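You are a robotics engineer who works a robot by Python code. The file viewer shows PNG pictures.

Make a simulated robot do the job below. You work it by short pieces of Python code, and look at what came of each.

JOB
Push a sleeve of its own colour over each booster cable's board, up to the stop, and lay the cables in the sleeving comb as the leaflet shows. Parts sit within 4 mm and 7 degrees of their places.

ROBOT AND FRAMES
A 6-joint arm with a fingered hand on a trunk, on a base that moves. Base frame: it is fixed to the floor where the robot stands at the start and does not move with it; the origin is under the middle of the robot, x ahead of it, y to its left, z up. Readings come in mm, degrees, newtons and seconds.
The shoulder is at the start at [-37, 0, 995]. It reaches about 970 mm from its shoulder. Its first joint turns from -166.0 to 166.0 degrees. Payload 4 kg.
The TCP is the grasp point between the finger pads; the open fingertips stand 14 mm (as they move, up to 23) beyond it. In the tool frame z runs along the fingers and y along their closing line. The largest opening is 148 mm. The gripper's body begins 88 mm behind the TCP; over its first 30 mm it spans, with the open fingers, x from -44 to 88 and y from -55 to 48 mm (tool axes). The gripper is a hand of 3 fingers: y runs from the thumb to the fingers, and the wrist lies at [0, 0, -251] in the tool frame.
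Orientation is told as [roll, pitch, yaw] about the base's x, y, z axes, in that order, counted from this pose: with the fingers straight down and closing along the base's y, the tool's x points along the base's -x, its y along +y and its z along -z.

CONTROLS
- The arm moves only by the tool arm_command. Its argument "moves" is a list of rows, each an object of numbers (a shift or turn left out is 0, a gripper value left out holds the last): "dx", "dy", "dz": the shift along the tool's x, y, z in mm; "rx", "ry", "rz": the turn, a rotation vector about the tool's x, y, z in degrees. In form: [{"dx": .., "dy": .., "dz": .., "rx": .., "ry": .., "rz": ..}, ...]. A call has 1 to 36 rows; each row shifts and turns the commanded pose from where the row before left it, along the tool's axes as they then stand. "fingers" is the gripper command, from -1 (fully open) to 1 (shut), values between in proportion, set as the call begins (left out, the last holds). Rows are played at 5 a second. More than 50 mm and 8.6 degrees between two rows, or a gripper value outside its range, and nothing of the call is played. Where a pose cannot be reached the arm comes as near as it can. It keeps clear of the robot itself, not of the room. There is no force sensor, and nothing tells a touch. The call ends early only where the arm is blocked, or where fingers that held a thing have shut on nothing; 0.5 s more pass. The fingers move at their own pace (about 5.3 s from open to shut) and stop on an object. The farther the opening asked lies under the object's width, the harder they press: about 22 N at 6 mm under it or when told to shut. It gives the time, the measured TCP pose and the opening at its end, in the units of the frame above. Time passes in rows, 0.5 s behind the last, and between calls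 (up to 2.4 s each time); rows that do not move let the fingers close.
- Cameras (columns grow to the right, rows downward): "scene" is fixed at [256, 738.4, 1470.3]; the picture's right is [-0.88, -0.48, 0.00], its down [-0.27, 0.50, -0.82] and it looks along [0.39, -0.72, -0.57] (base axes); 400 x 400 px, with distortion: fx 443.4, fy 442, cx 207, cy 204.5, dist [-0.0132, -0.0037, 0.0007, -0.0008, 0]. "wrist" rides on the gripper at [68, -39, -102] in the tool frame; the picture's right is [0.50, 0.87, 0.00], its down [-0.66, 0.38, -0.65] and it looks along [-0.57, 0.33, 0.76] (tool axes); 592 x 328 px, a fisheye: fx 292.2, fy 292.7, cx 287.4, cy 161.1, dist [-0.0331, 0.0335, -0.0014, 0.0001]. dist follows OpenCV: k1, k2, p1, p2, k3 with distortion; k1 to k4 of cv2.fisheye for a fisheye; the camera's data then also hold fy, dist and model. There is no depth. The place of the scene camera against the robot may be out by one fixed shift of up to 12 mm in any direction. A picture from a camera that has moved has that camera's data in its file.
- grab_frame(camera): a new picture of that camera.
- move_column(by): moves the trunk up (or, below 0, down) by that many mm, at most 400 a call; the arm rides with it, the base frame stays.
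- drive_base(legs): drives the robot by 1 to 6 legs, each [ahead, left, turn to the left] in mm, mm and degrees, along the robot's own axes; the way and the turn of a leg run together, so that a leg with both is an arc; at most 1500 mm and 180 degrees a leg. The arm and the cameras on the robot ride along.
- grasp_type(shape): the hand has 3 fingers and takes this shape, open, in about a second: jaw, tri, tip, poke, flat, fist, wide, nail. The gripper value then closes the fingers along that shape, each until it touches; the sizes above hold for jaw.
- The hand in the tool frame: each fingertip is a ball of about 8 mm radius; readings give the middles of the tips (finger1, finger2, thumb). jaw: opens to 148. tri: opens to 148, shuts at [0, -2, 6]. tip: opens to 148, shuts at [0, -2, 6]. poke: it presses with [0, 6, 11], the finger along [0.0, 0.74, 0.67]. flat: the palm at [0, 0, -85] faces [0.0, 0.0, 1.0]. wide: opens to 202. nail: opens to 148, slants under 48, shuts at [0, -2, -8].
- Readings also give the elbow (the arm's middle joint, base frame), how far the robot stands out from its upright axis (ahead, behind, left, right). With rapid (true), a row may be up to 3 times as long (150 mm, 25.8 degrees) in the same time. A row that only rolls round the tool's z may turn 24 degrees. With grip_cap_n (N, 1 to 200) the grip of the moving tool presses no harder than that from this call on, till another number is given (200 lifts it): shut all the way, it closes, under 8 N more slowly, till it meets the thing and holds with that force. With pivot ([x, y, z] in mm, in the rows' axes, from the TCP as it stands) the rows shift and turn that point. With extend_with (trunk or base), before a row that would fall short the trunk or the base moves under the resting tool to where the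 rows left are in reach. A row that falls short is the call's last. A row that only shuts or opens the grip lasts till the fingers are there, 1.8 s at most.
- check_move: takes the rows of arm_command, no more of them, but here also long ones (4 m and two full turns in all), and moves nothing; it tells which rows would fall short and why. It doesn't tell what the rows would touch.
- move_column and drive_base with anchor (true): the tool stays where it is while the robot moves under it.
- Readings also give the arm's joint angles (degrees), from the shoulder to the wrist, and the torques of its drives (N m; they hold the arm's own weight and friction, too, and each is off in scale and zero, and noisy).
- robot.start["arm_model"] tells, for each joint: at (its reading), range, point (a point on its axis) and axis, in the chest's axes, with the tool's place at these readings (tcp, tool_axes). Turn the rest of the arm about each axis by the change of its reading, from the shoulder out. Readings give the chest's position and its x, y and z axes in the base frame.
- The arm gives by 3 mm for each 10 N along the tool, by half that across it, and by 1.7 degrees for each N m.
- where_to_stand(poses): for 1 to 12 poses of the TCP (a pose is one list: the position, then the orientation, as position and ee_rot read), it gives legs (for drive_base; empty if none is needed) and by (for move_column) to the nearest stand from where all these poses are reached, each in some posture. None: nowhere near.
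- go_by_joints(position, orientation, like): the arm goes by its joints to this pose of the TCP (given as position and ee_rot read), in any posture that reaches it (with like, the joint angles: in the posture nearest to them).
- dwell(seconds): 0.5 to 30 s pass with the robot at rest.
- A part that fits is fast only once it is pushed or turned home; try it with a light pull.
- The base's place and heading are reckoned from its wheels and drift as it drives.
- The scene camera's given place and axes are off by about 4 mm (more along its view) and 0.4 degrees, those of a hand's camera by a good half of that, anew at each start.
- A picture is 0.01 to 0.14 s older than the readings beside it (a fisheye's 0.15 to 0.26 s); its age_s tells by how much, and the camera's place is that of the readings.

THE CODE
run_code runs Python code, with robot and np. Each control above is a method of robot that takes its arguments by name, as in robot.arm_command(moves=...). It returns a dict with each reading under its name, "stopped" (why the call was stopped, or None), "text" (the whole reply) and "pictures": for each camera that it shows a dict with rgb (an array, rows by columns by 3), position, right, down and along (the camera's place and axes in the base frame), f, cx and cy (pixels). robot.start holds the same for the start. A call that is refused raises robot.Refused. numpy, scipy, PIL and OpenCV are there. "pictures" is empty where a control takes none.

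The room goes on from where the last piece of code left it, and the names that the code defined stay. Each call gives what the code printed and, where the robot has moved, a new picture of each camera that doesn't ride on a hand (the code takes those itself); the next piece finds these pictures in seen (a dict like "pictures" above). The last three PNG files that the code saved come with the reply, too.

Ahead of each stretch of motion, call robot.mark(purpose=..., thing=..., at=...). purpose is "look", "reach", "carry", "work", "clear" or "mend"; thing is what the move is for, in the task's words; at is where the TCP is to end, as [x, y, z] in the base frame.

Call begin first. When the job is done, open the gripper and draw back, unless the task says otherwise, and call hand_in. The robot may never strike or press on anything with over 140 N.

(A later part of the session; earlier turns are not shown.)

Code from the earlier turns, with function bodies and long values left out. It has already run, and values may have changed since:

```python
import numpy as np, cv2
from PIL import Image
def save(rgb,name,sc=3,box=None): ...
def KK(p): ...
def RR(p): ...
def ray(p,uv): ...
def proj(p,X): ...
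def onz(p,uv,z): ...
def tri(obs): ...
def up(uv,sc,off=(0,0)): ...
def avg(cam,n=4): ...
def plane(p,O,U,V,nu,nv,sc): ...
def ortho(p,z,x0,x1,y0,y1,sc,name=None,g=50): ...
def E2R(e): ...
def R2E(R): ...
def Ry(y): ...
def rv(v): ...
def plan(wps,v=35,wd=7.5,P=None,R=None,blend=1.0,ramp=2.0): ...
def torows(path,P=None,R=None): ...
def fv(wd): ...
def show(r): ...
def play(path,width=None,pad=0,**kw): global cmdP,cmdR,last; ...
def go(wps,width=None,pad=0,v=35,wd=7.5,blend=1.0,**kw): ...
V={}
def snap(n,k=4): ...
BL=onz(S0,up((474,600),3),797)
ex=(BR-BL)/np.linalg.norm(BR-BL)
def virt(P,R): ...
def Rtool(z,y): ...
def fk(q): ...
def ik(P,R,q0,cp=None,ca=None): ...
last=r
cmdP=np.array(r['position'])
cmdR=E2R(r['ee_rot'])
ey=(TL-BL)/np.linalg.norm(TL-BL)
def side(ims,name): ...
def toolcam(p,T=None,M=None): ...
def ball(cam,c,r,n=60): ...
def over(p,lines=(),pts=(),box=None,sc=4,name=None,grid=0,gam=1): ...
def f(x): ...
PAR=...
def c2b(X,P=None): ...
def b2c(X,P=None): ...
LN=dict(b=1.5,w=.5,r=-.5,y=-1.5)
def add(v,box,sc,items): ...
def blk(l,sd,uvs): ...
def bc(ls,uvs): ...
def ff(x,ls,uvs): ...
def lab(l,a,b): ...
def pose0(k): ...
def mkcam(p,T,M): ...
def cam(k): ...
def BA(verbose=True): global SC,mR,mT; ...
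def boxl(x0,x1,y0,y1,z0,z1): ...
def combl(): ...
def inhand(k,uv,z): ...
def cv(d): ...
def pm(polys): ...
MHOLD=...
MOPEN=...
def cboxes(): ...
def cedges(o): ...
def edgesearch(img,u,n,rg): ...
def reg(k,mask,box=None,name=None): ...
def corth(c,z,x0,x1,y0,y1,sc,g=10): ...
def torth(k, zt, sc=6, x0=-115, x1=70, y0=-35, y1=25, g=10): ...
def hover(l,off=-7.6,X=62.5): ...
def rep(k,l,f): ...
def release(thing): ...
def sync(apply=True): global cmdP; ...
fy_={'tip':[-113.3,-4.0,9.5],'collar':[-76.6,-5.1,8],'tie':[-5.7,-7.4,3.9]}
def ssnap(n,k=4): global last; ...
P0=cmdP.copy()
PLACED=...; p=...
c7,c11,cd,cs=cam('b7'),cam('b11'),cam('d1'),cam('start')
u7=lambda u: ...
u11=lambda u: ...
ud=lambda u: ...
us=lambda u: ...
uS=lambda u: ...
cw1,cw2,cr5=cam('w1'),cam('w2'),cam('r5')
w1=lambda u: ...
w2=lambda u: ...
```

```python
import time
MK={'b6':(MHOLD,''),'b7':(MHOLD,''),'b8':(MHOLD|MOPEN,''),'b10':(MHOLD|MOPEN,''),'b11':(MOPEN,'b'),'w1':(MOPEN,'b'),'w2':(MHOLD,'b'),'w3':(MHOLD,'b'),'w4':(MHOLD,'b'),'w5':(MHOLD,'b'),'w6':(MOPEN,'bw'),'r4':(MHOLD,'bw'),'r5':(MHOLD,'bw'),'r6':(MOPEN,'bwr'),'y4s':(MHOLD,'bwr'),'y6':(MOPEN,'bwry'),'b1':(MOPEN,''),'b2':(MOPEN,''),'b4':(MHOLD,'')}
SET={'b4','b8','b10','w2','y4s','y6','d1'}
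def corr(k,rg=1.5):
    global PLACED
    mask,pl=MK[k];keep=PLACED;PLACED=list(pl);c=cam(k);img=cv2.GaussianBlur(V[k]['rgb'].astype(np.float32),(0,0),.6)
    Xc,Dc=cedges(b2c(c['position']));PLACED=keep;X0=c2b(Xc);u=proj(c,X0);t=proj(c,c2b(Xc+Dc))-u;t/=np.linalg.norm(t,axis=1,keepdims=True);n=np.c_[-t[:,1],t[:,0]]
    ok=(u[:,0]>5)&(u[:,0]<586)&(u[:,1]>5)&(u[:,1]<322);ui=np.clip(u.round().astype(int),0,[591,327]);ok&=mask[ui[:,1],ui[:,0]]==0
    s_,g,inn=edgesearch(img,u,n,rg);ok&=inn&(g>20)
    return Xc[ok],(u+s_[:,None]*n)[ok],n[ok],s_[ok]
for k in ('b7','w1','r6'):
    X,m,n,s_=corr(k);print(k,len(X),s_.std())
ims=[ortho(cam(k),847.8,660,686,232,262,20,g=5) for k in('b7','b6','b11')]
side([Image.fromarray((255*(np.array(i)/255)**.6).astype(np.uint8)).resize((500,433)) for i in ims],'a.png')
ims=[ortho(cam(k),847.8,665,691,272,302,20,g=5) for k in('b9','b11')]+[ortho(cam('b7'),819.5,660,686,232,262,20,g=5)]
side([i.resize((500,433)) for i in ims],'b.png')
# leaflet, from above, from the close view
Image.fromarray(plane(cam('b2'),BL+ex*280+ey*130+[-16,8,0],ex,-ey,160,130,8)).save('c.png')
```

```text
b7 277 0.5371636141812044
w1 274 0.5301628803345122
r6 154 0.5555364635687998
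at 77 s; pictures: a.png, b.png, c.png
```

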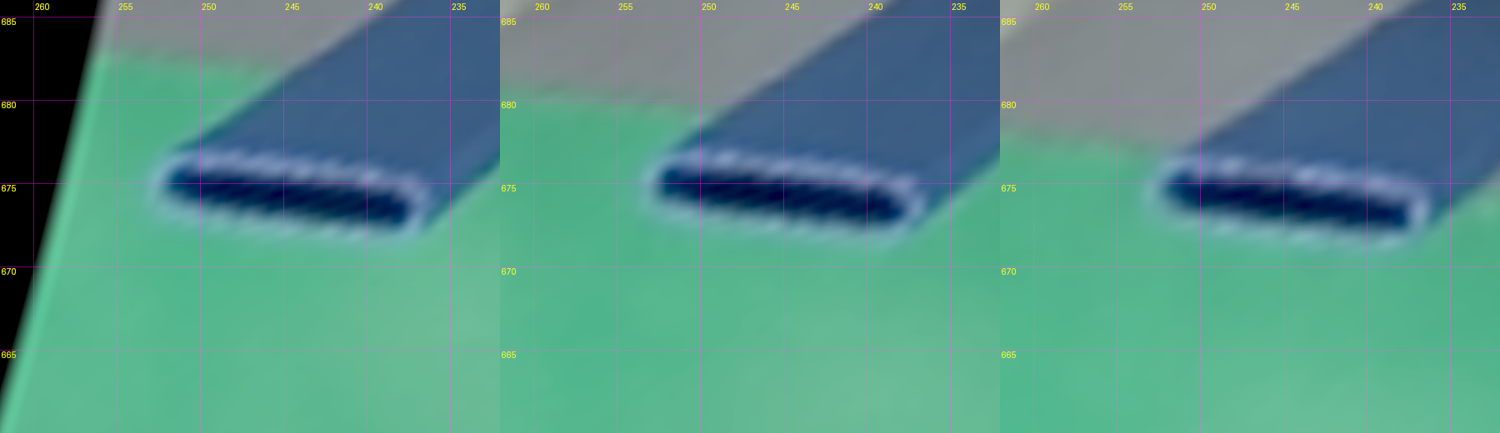

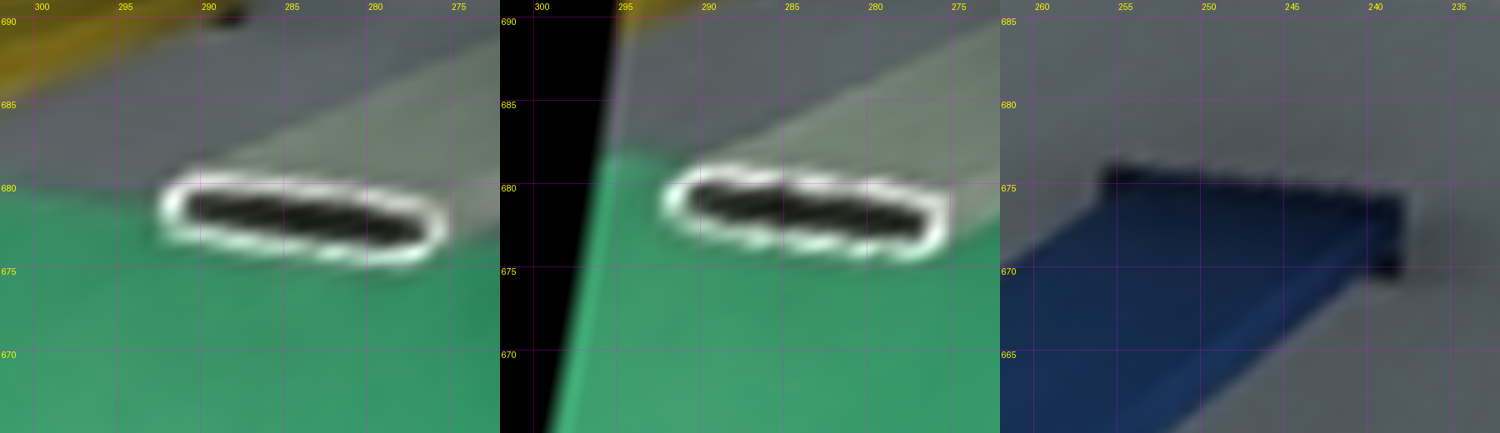

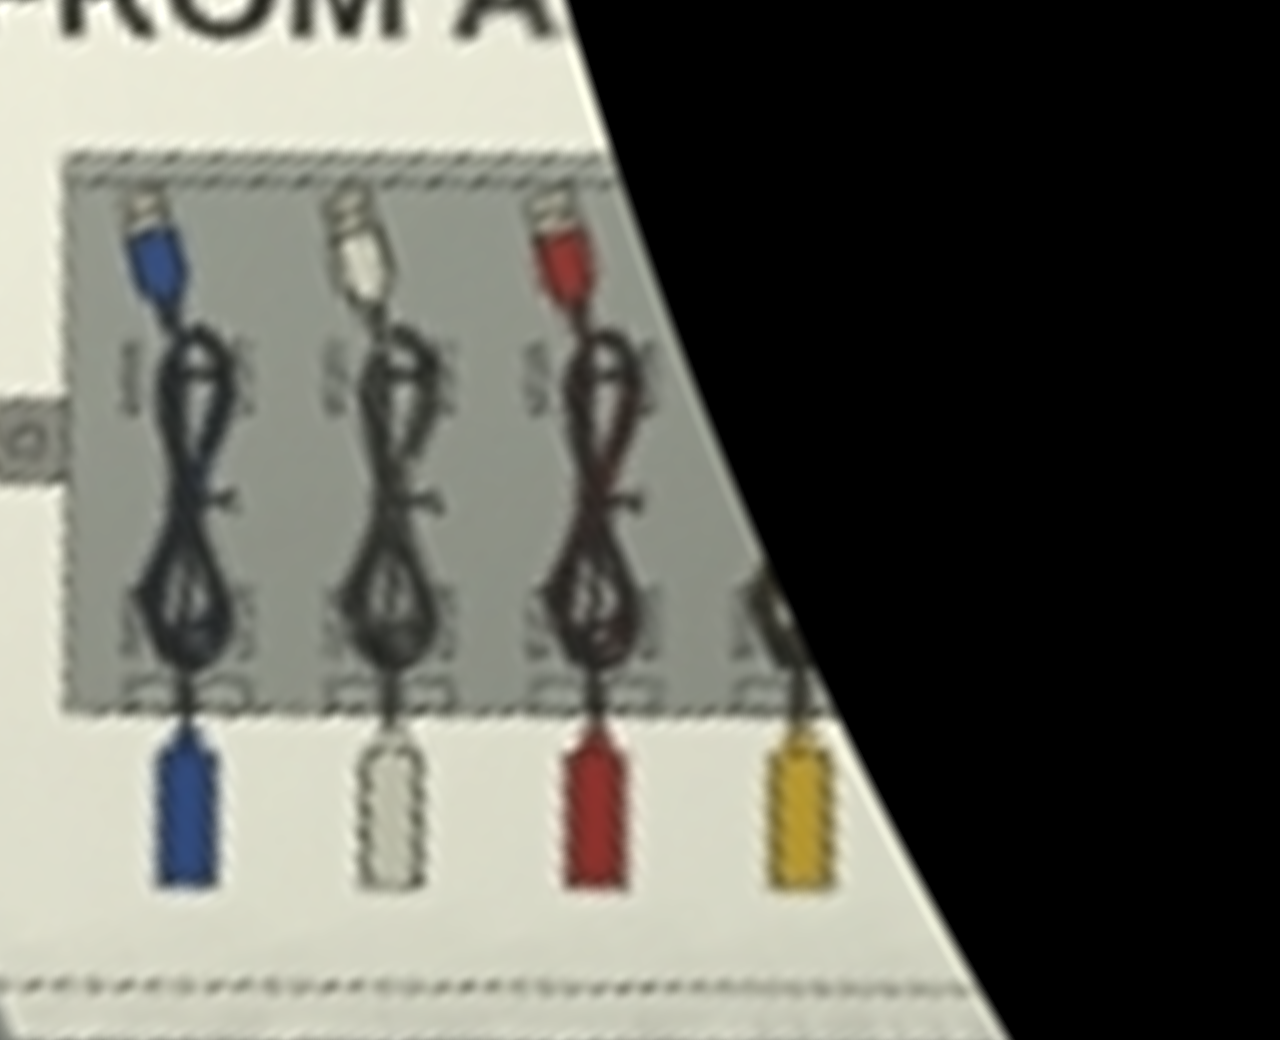

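```python
AA=33; a=np.radians(AA); Z=rv([0,0,PAR['yaw']])
Rins=Z@Rtool([np.cos(a),0,-np.sin(a)],[-np.sin(a),0,-np.cos(a)])
Rpk=Z@Rtool([np.sin(a),0,-np.cos(a)],[np.cos(a),0,np.sin(a)])
PIN=np.array([0,9.4,6.])
SY=dict(b=228.6,w=268.4,y=308.3,r=388.0)
def pickP(l,h=22,dz=0): return c2b([30.3,SY[l],-14+h+dz])-Rpk@PIN
def insP(l,X=-88,Zc=5.5): return c2b([X,LN[l]*PAR['pit'],Zc])-Rins@PIN
def Rmid(t,sg):
    e=np.radians(90-AA+t*(2*AA-90)); return Z@Rtool([np.cos(e),0,-np.sin(e)],[np.sin(e),0,np.cos(e)])@rv([0,0,sg*180*t])
print(np.abs(Rmid(1,1)-Rins).max(),np.abs(Rmid(0,1)-Rpk).max())
cp0=np.array(last['chest position'])-[138.9,-58.6,0]
for b in ([20,300],[20,360],[-20,330],[40,420],[-40,260],[0,450]):
    print('base',b)
    for l in 'byr':
        q=[0,20,0,90,0,30,0];out=[]
        for t in (0,.25,.5,.75,1):
            P=(1-t)*pickP(l)+t*insP(l)+[0,0,45*(0<t<1)]
            q,e=ik(P,Rmid(t,1),q,cp=cp0+[*b,0]);out.append(f'{q[[3,4,5,6]].round().astype(int)}{"!" if e>1 else ""}')
        print(' ',l,*out)
print(robot.where_to_stand(poses=[[*map(float,pickP(l)),*map(float,R2E(Rpk))] for l in 'br']+[[*map(float,insP(l)),*map(float,R2E(Rins))] for l in 'by'])['text'])
print(last['stands out'])
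```

```text
1.249000902703301e-16 0.0
base [20, 300]
  b [94 -3 14  6] [104  18   7  26] [114 133   8 -46] [122 147  21 -18] [129 152  40  16]
  y [ 92 -24  17  32] [104   6   6  40] [113 113  12 -29] [115 117  28   3] [112 119  43  37]
  r [ 87 -35  22  47] [103 -40  10  92] [114 -33  -7 122] [120 -47 -24 172] [126  -9 -39 172]!
base [20, 360]
  b [ 93  15  15 -17] [102  45  11  -4] [111 108  13 -25] [118 129  24  -5] [124 140  40  24]
  y [92 -9 15 12] [102  40  10   2] [108  97  18 -18] [108 105  31  12] [103 110  44  45]
  r [ 89 -26  18  35] [103  -5   7  52] [112 -67 -11 151] [117 -52 -28 172]! [121 -13 -39 172]!
base [-20, 330]
  b [84  4 19 -3] [94 21 12 22] [105  99   8 -13] [113 134  19  -6] [120 147  36  22]
  y [ 82 -13  20  18] [95 15 11 29] [102  90  13  -8] [105 107  26  14] [102 114  40  44]
  r [ 78 -24  25  34] [ 94 -17  12  66] [105 -75  -6 163] [112 -47 -22 172]! [116  -7 -32 172]!
base [40, 420]
  b [ 94  32  16 -38] [102  59  16 -23] [110  98  19 -20] [116 116  28   3] [120 129  43  30]
  y [ 96  11  13 -12] [103  58  14 -21] [106  90  23 -16] [103  97  36  16] [ 94 101  47  51]
  r [ 95 -15  14  21] [105  41   8   2] [111 102  17 -23] [111 107  32   9] [104 110  45  44]
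base [-40, 260]
  b [ 79 -10  22  15] [92 -9 13 57] [103 -53  -1 144] [113 -20 -14 153] [121   6 -30 172]!
  y [ 75 -22  26  31] [ 91 -14  13  63] [102  94   6  -7] [108 121  20   5] [108 126  37  37]
  r [ 67 -27  32  40] [ 88 -33  17  86] [103  60  -1  32] [111 140  16 -10] [114 137  36  29]
base [0, 450]
  b [ 82  27  22 -33] [ 91  48  20 -12] [99 84 20 -6] [105 107  27  13] [110 124  39  36]
  y [ 85  13  19 -15] [ 92  47  18 -10] [94 78 24 -3] [91 89 35 26] [82 96 45 60]
  r [85 -5 18  8] [95 34 13  8] [101  86  18  -7] [100  98  30  19] [ 93 105  43  52]
legs: [[-75.0, 300.0, 0.0]]
by: 0.0
[627.0, 316.0, 355.0, 260.0]
at 77 s; pictures: scene
```

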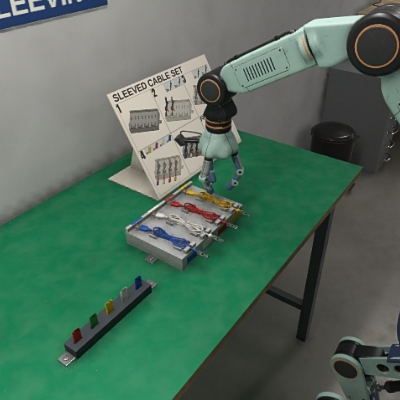

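```python
fp=[np.linspace(a_,b_,20) for a_,b_ in zip([[-330,160,0],[320,160,0],[320,780,0],[-330,780,0]],[[320,160,0],[320,780,0],[-330,780,0],[-330,160,0]])]+[np.linspace([256,738,0],[256,738,1470],20)]
over(cam('start'),fp,sc=2,name='a.png',gam=.7);over(cam('b11'),fp,sc=2,name='b.png',gam=.7);over(cam('y3'),fp,sc=2,name='c.png',gam=.7)
```

```text
at 77 s; pictures: a.png, b.png, c.png
```

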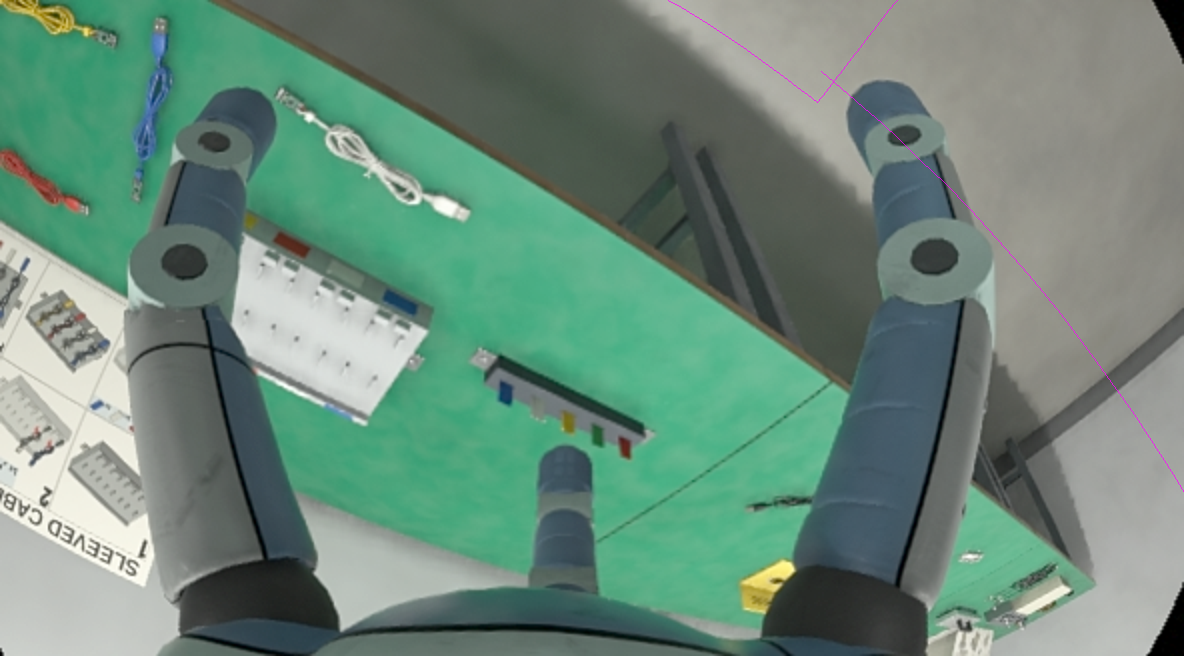

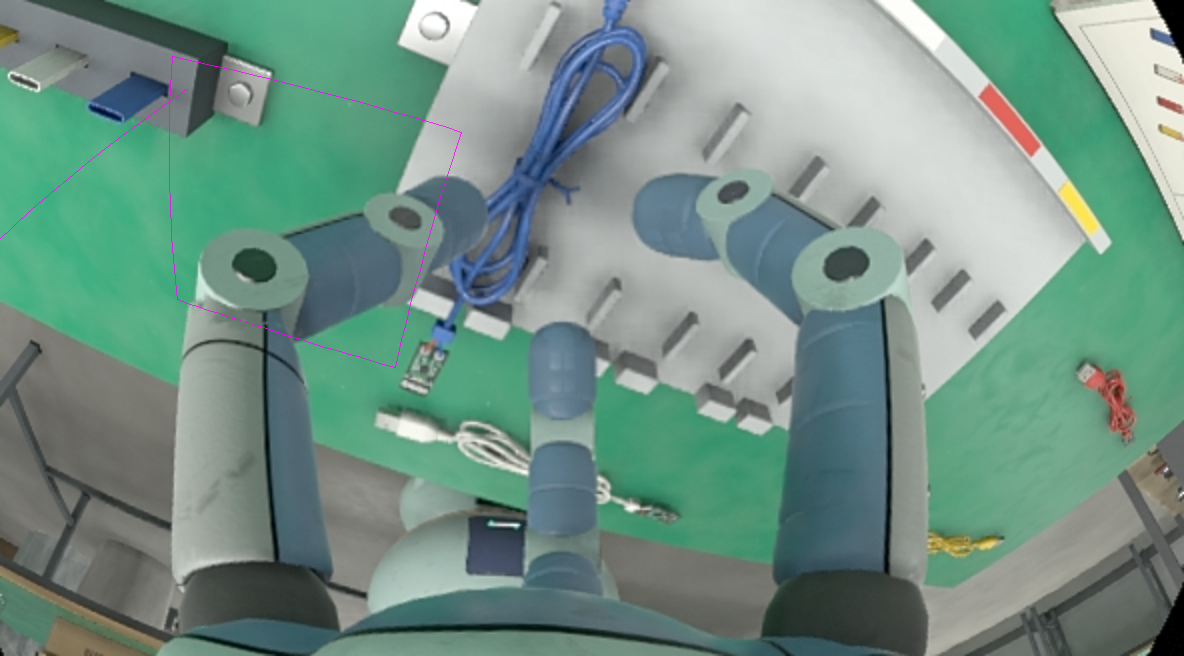

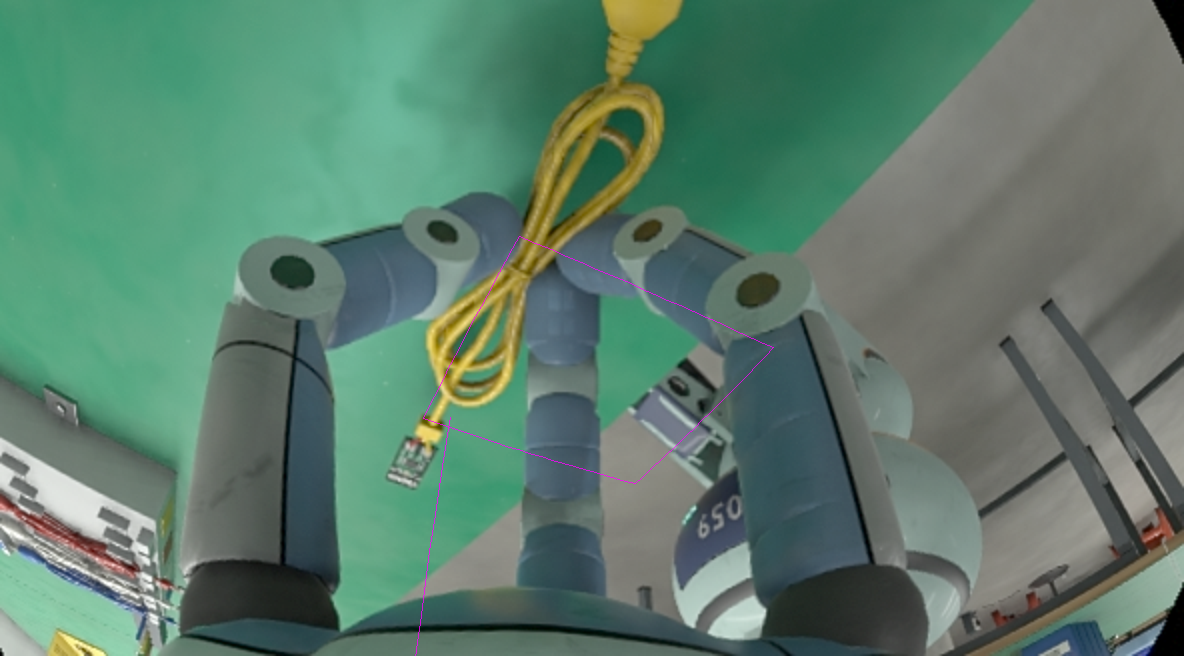

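```python
robot.mark(purpose='reach',thing='blue sleeve',at=pickP('b').round().tolist())
path=plan([([715,-150,945],Rpk)],v=30,wd=8)
c=robot.check_move(moves=torows(path)); print(c['text'])
play(path,width=29)
S3=avg('scene',8)
r=robot.drive_base(legs=[[-152,485,0]]); last=r; print(r['text'])
last=robot.dwell(seconds=.5)
cmdP=np.array(last['position']); cmdR=E2R(last['ee_rot']); sync()
p=snap('s0'); save(p['rgb'],'w.png',2.5)
```

```text
every row is in reach
fingertips at the last pose, as now bent (base frame): [[732.0, -127.0, 948.0], [727.0, -176.0, 948.0], [694.0, -148.0, 925.0]]
14 rows
t 81.0 pos [714.4, -150.1, 945.2] rot [33.2, 0.1, -96.6] w 29.6 stopped None
 tips [[19.2, 10.9, 6.4], [-20.9, 11.0, 6.1], [0.6, -23.0, 6.7]] q [9.8, 11.1, 0.0, 103.5, 9.4, 21.3, -10.2] tau [0.01, -12.14, -0.69, -4.62, 0.03, -0.42, 0.04]
 err [-0.6 -0.1  0.2] [ 0.08 -0.21 -0.18] chest [74.9, -59.6, 1000.0] [138.9, -58.6, -0.3]
t: 85.6
position: [562.6, 332.0, 945.0]
ee_rot: [33.0, 0.1, -96.7]
gripper_width: 29.6
shape: jaw
fingertips: [[19.2, 10.9, 6.4], [-20.9, 11.0, 6.1], [0.6, -23.0, 6.7]]
joint angles: [9.7, 11.0, 0.0, 103.7, 9.3, 21.3, -10.1]
joint torques: [0.11, -12.1, -0.68, -4.87, 0.03, -0.42, 0.03]
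elbow: [132.5, 404.5, 1326.5]
trunk travel left (down, up): [-144.0, 173.0]
robot x, y, heading: [-7.8, 422.1, -0.1]
stands out: [602.0, 316.0, 356.0, 260.0]
chest position: [-74.3, 423.1, 1000.5]
chest axes: [[0.9802, -0.0039, -0.1981], [0.0038, 1.0, -0.0005], [0.1981, -0.0002, 0.9802]]
sync [ 1.11 -1.07 -0.24]
at 86 s; pictures: scene, w.png
```

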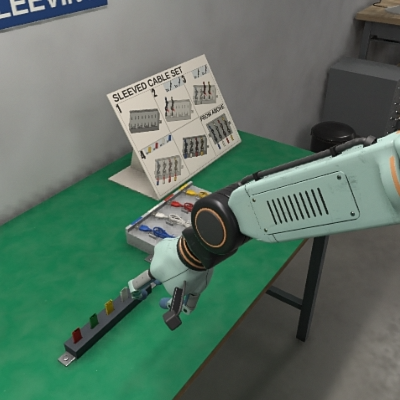

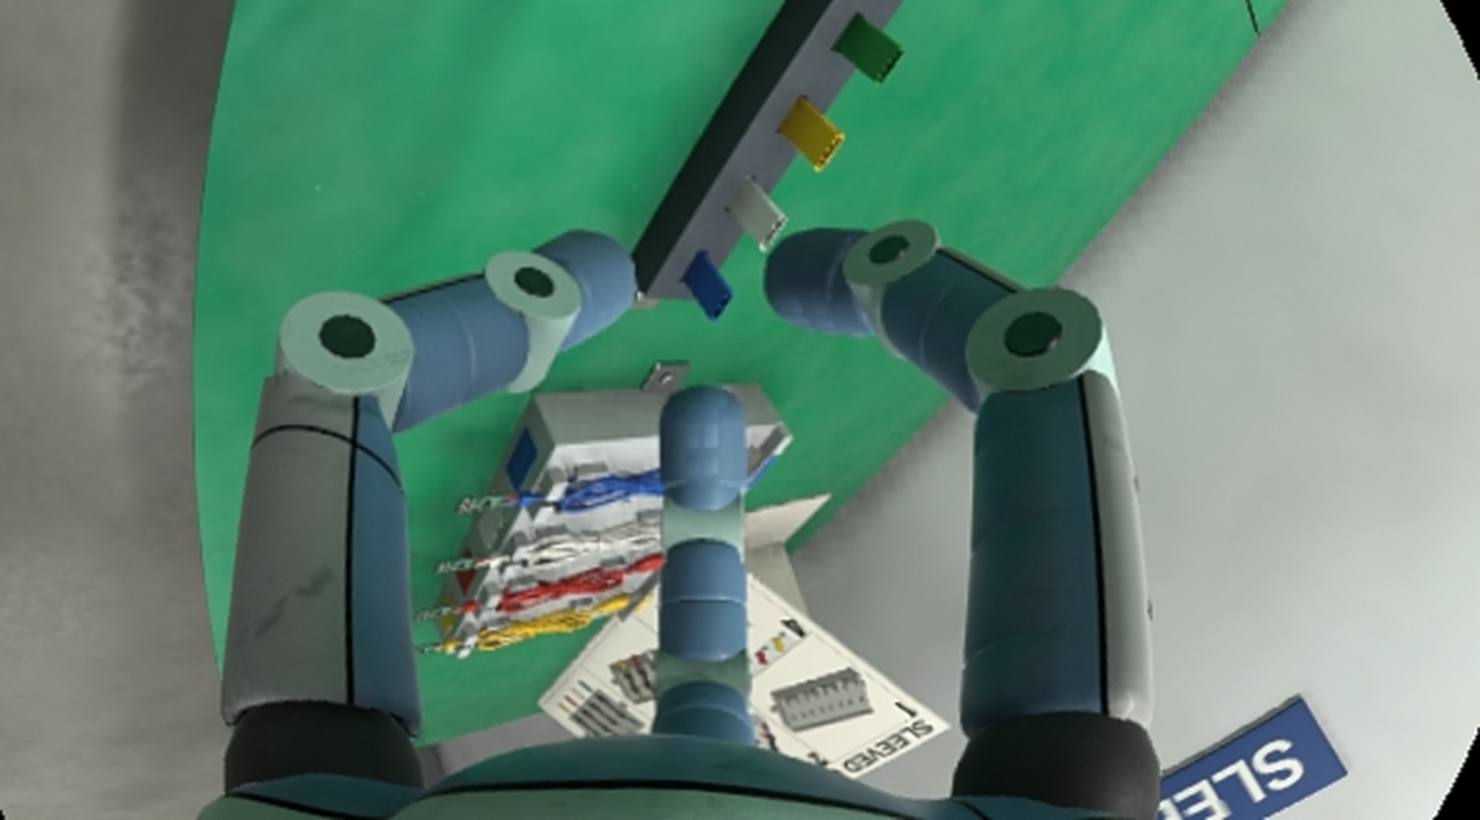

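```python
PAR1=dict(PAR)
def ring(w=16.5,t=4.3,n=10):
    th=np.linspace(-np.pi/2,np.pi/2,n);r=t/2;a=np.c_[w/2-r+r*np.cos(th),r*np.sin(th)];return np.r_[a,-a,a[:1]]
def sleevel(o,u,w_,L=40):
    o,u,w_=[np.array(x,float) for x in(o,u,w_)];n=np.cross(u,w_);R=ring()@np.array([w_,n])
    return [o+R,o+R+L*u]+[np.linspace(o+s*8.25*w_,o+s*8.25*w_+L*u,8) for s in(-1,1)]
def rackl():
    L=boxl(14.5,44.7,209.5,408,-33.2,-14)
    for y in (228.6,268.4,308.3,348.2,388): L+=sleevel([30.3,y,14.3],[0,0,-1],[0,1,0],28.3)
    return [c2b(l) for l in L]
over(cam('s0'),combl()+rackl(),box=(150,0,390,280),sc=4.5,name='a.png')
over(cam('s0'),box=(240,0,380,140),sc=8,name='b.png',grid=10,gam=.7)
over(cam('s0'),box=(155,135,325,275),sc=8,name='c.png',grid=10)
```

```text
at 86 s; pictures: a.png, b.png, c.png
```

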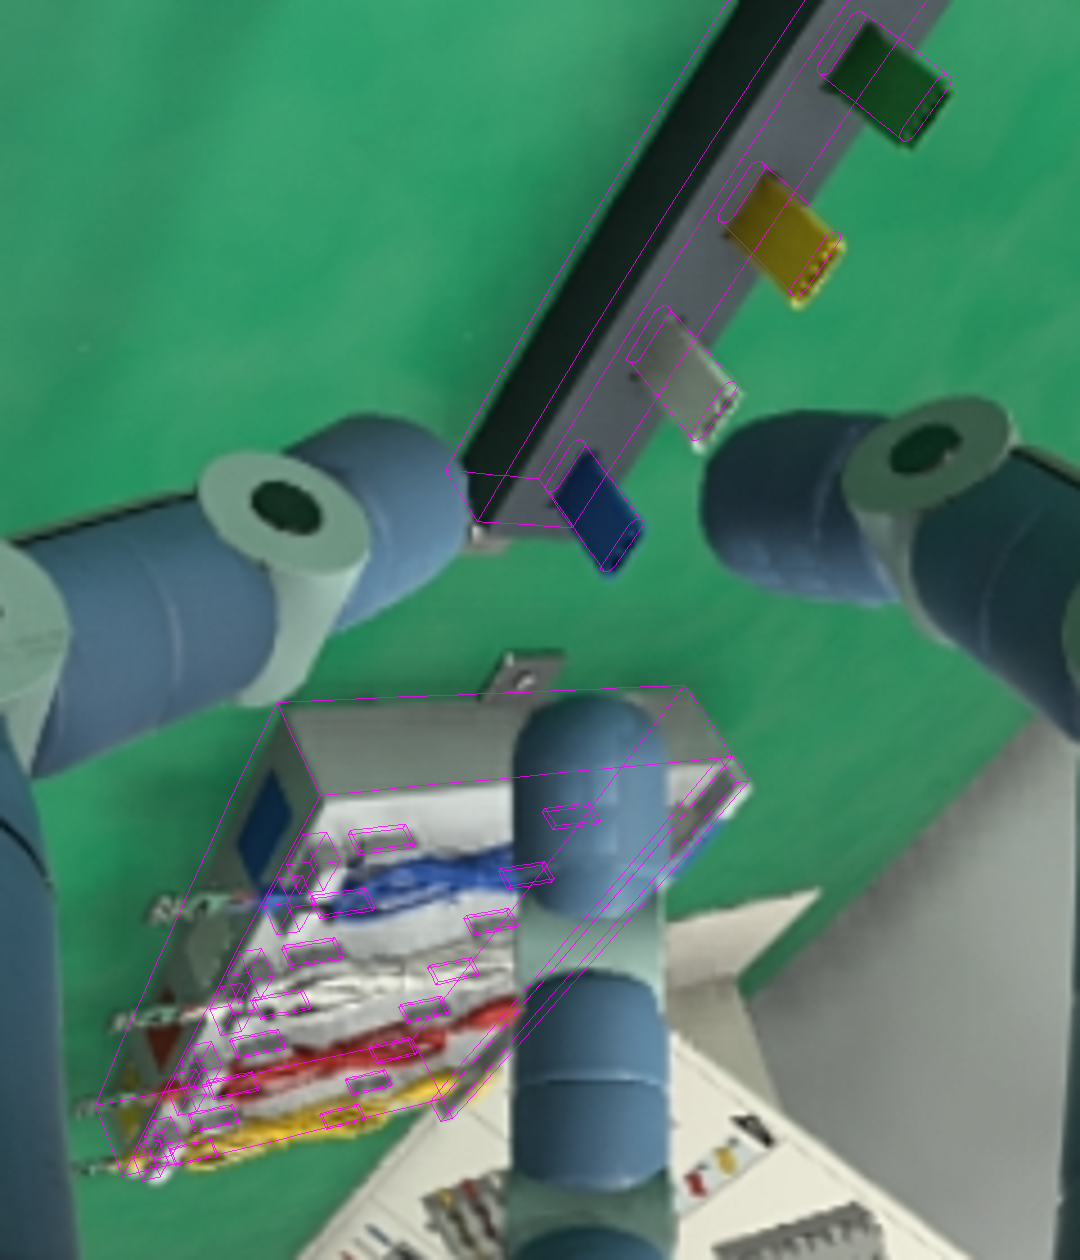

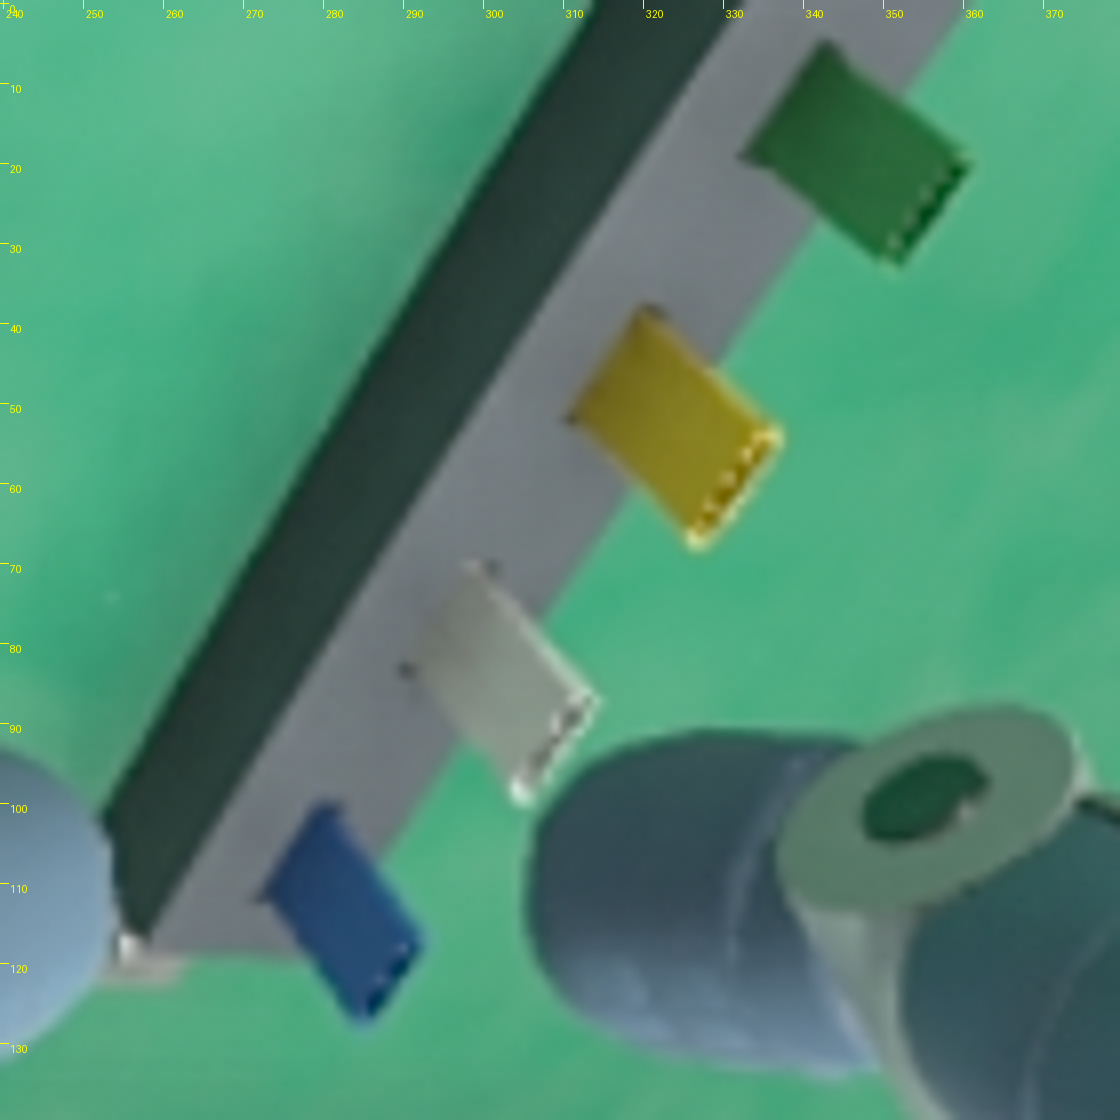

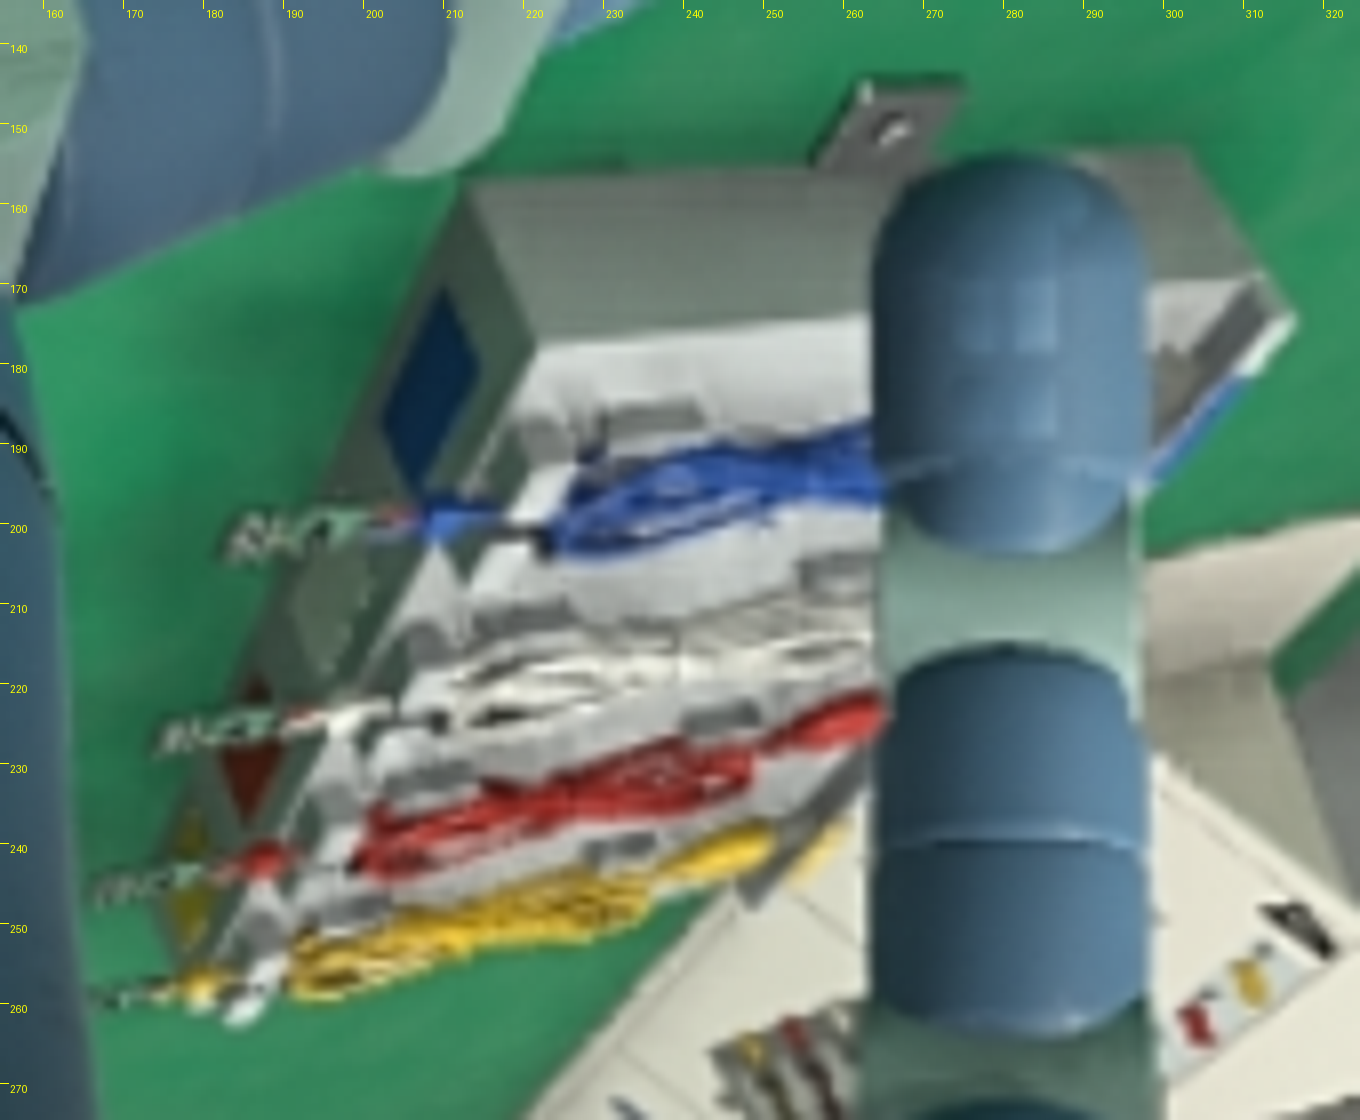

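```python
go([(pickP('b',dz=45)+[-12,8,0],Rpk),(pickP('b',dz=20)+[1,-1,0],Rpk)],v=[28,12],blend=1)
p=ssnap('sb1'); save(p['rgb'],'w.png',2.5)
over(cam('sb1'),rackl(),box=(200,0,440,200),sc=5,name='a.png',gam=.7)
over(cam('sb1'),box=(230,20,400,160),sc=8,name='b.png',grid=10,gam=.7)
```

```text
9 rows
t 88.2 pos [663.6, 247.0, 860.0] rot [33.1, 0.1, -96.7] w 29.6 stopped None
 tips [[19.2, 10.9, 6.4], [-20.9, 11.0, 6.1], [0.6, -23.0, 6.7]] q [16.2, 33.3, 0.0, 80.3, 19.8, 23.8, -24.3] tau [0.56, -17.43, -0.78, -4.65, 0.18, -0.44, -0.05]
 err [ 0.29  0.45 -1.34] [ 0.09 -0.11 -0.28] chest [-73.4, 423.2, 1001.3] [-7.7, 421.8, -0.1]
settled [663.5, 247.2, 860.2] [33.1, 0.1, -96.7] [ 0.19  0.65 -1.14]
at 89 s; pictures: scene, w.png, a.png, b.png
```

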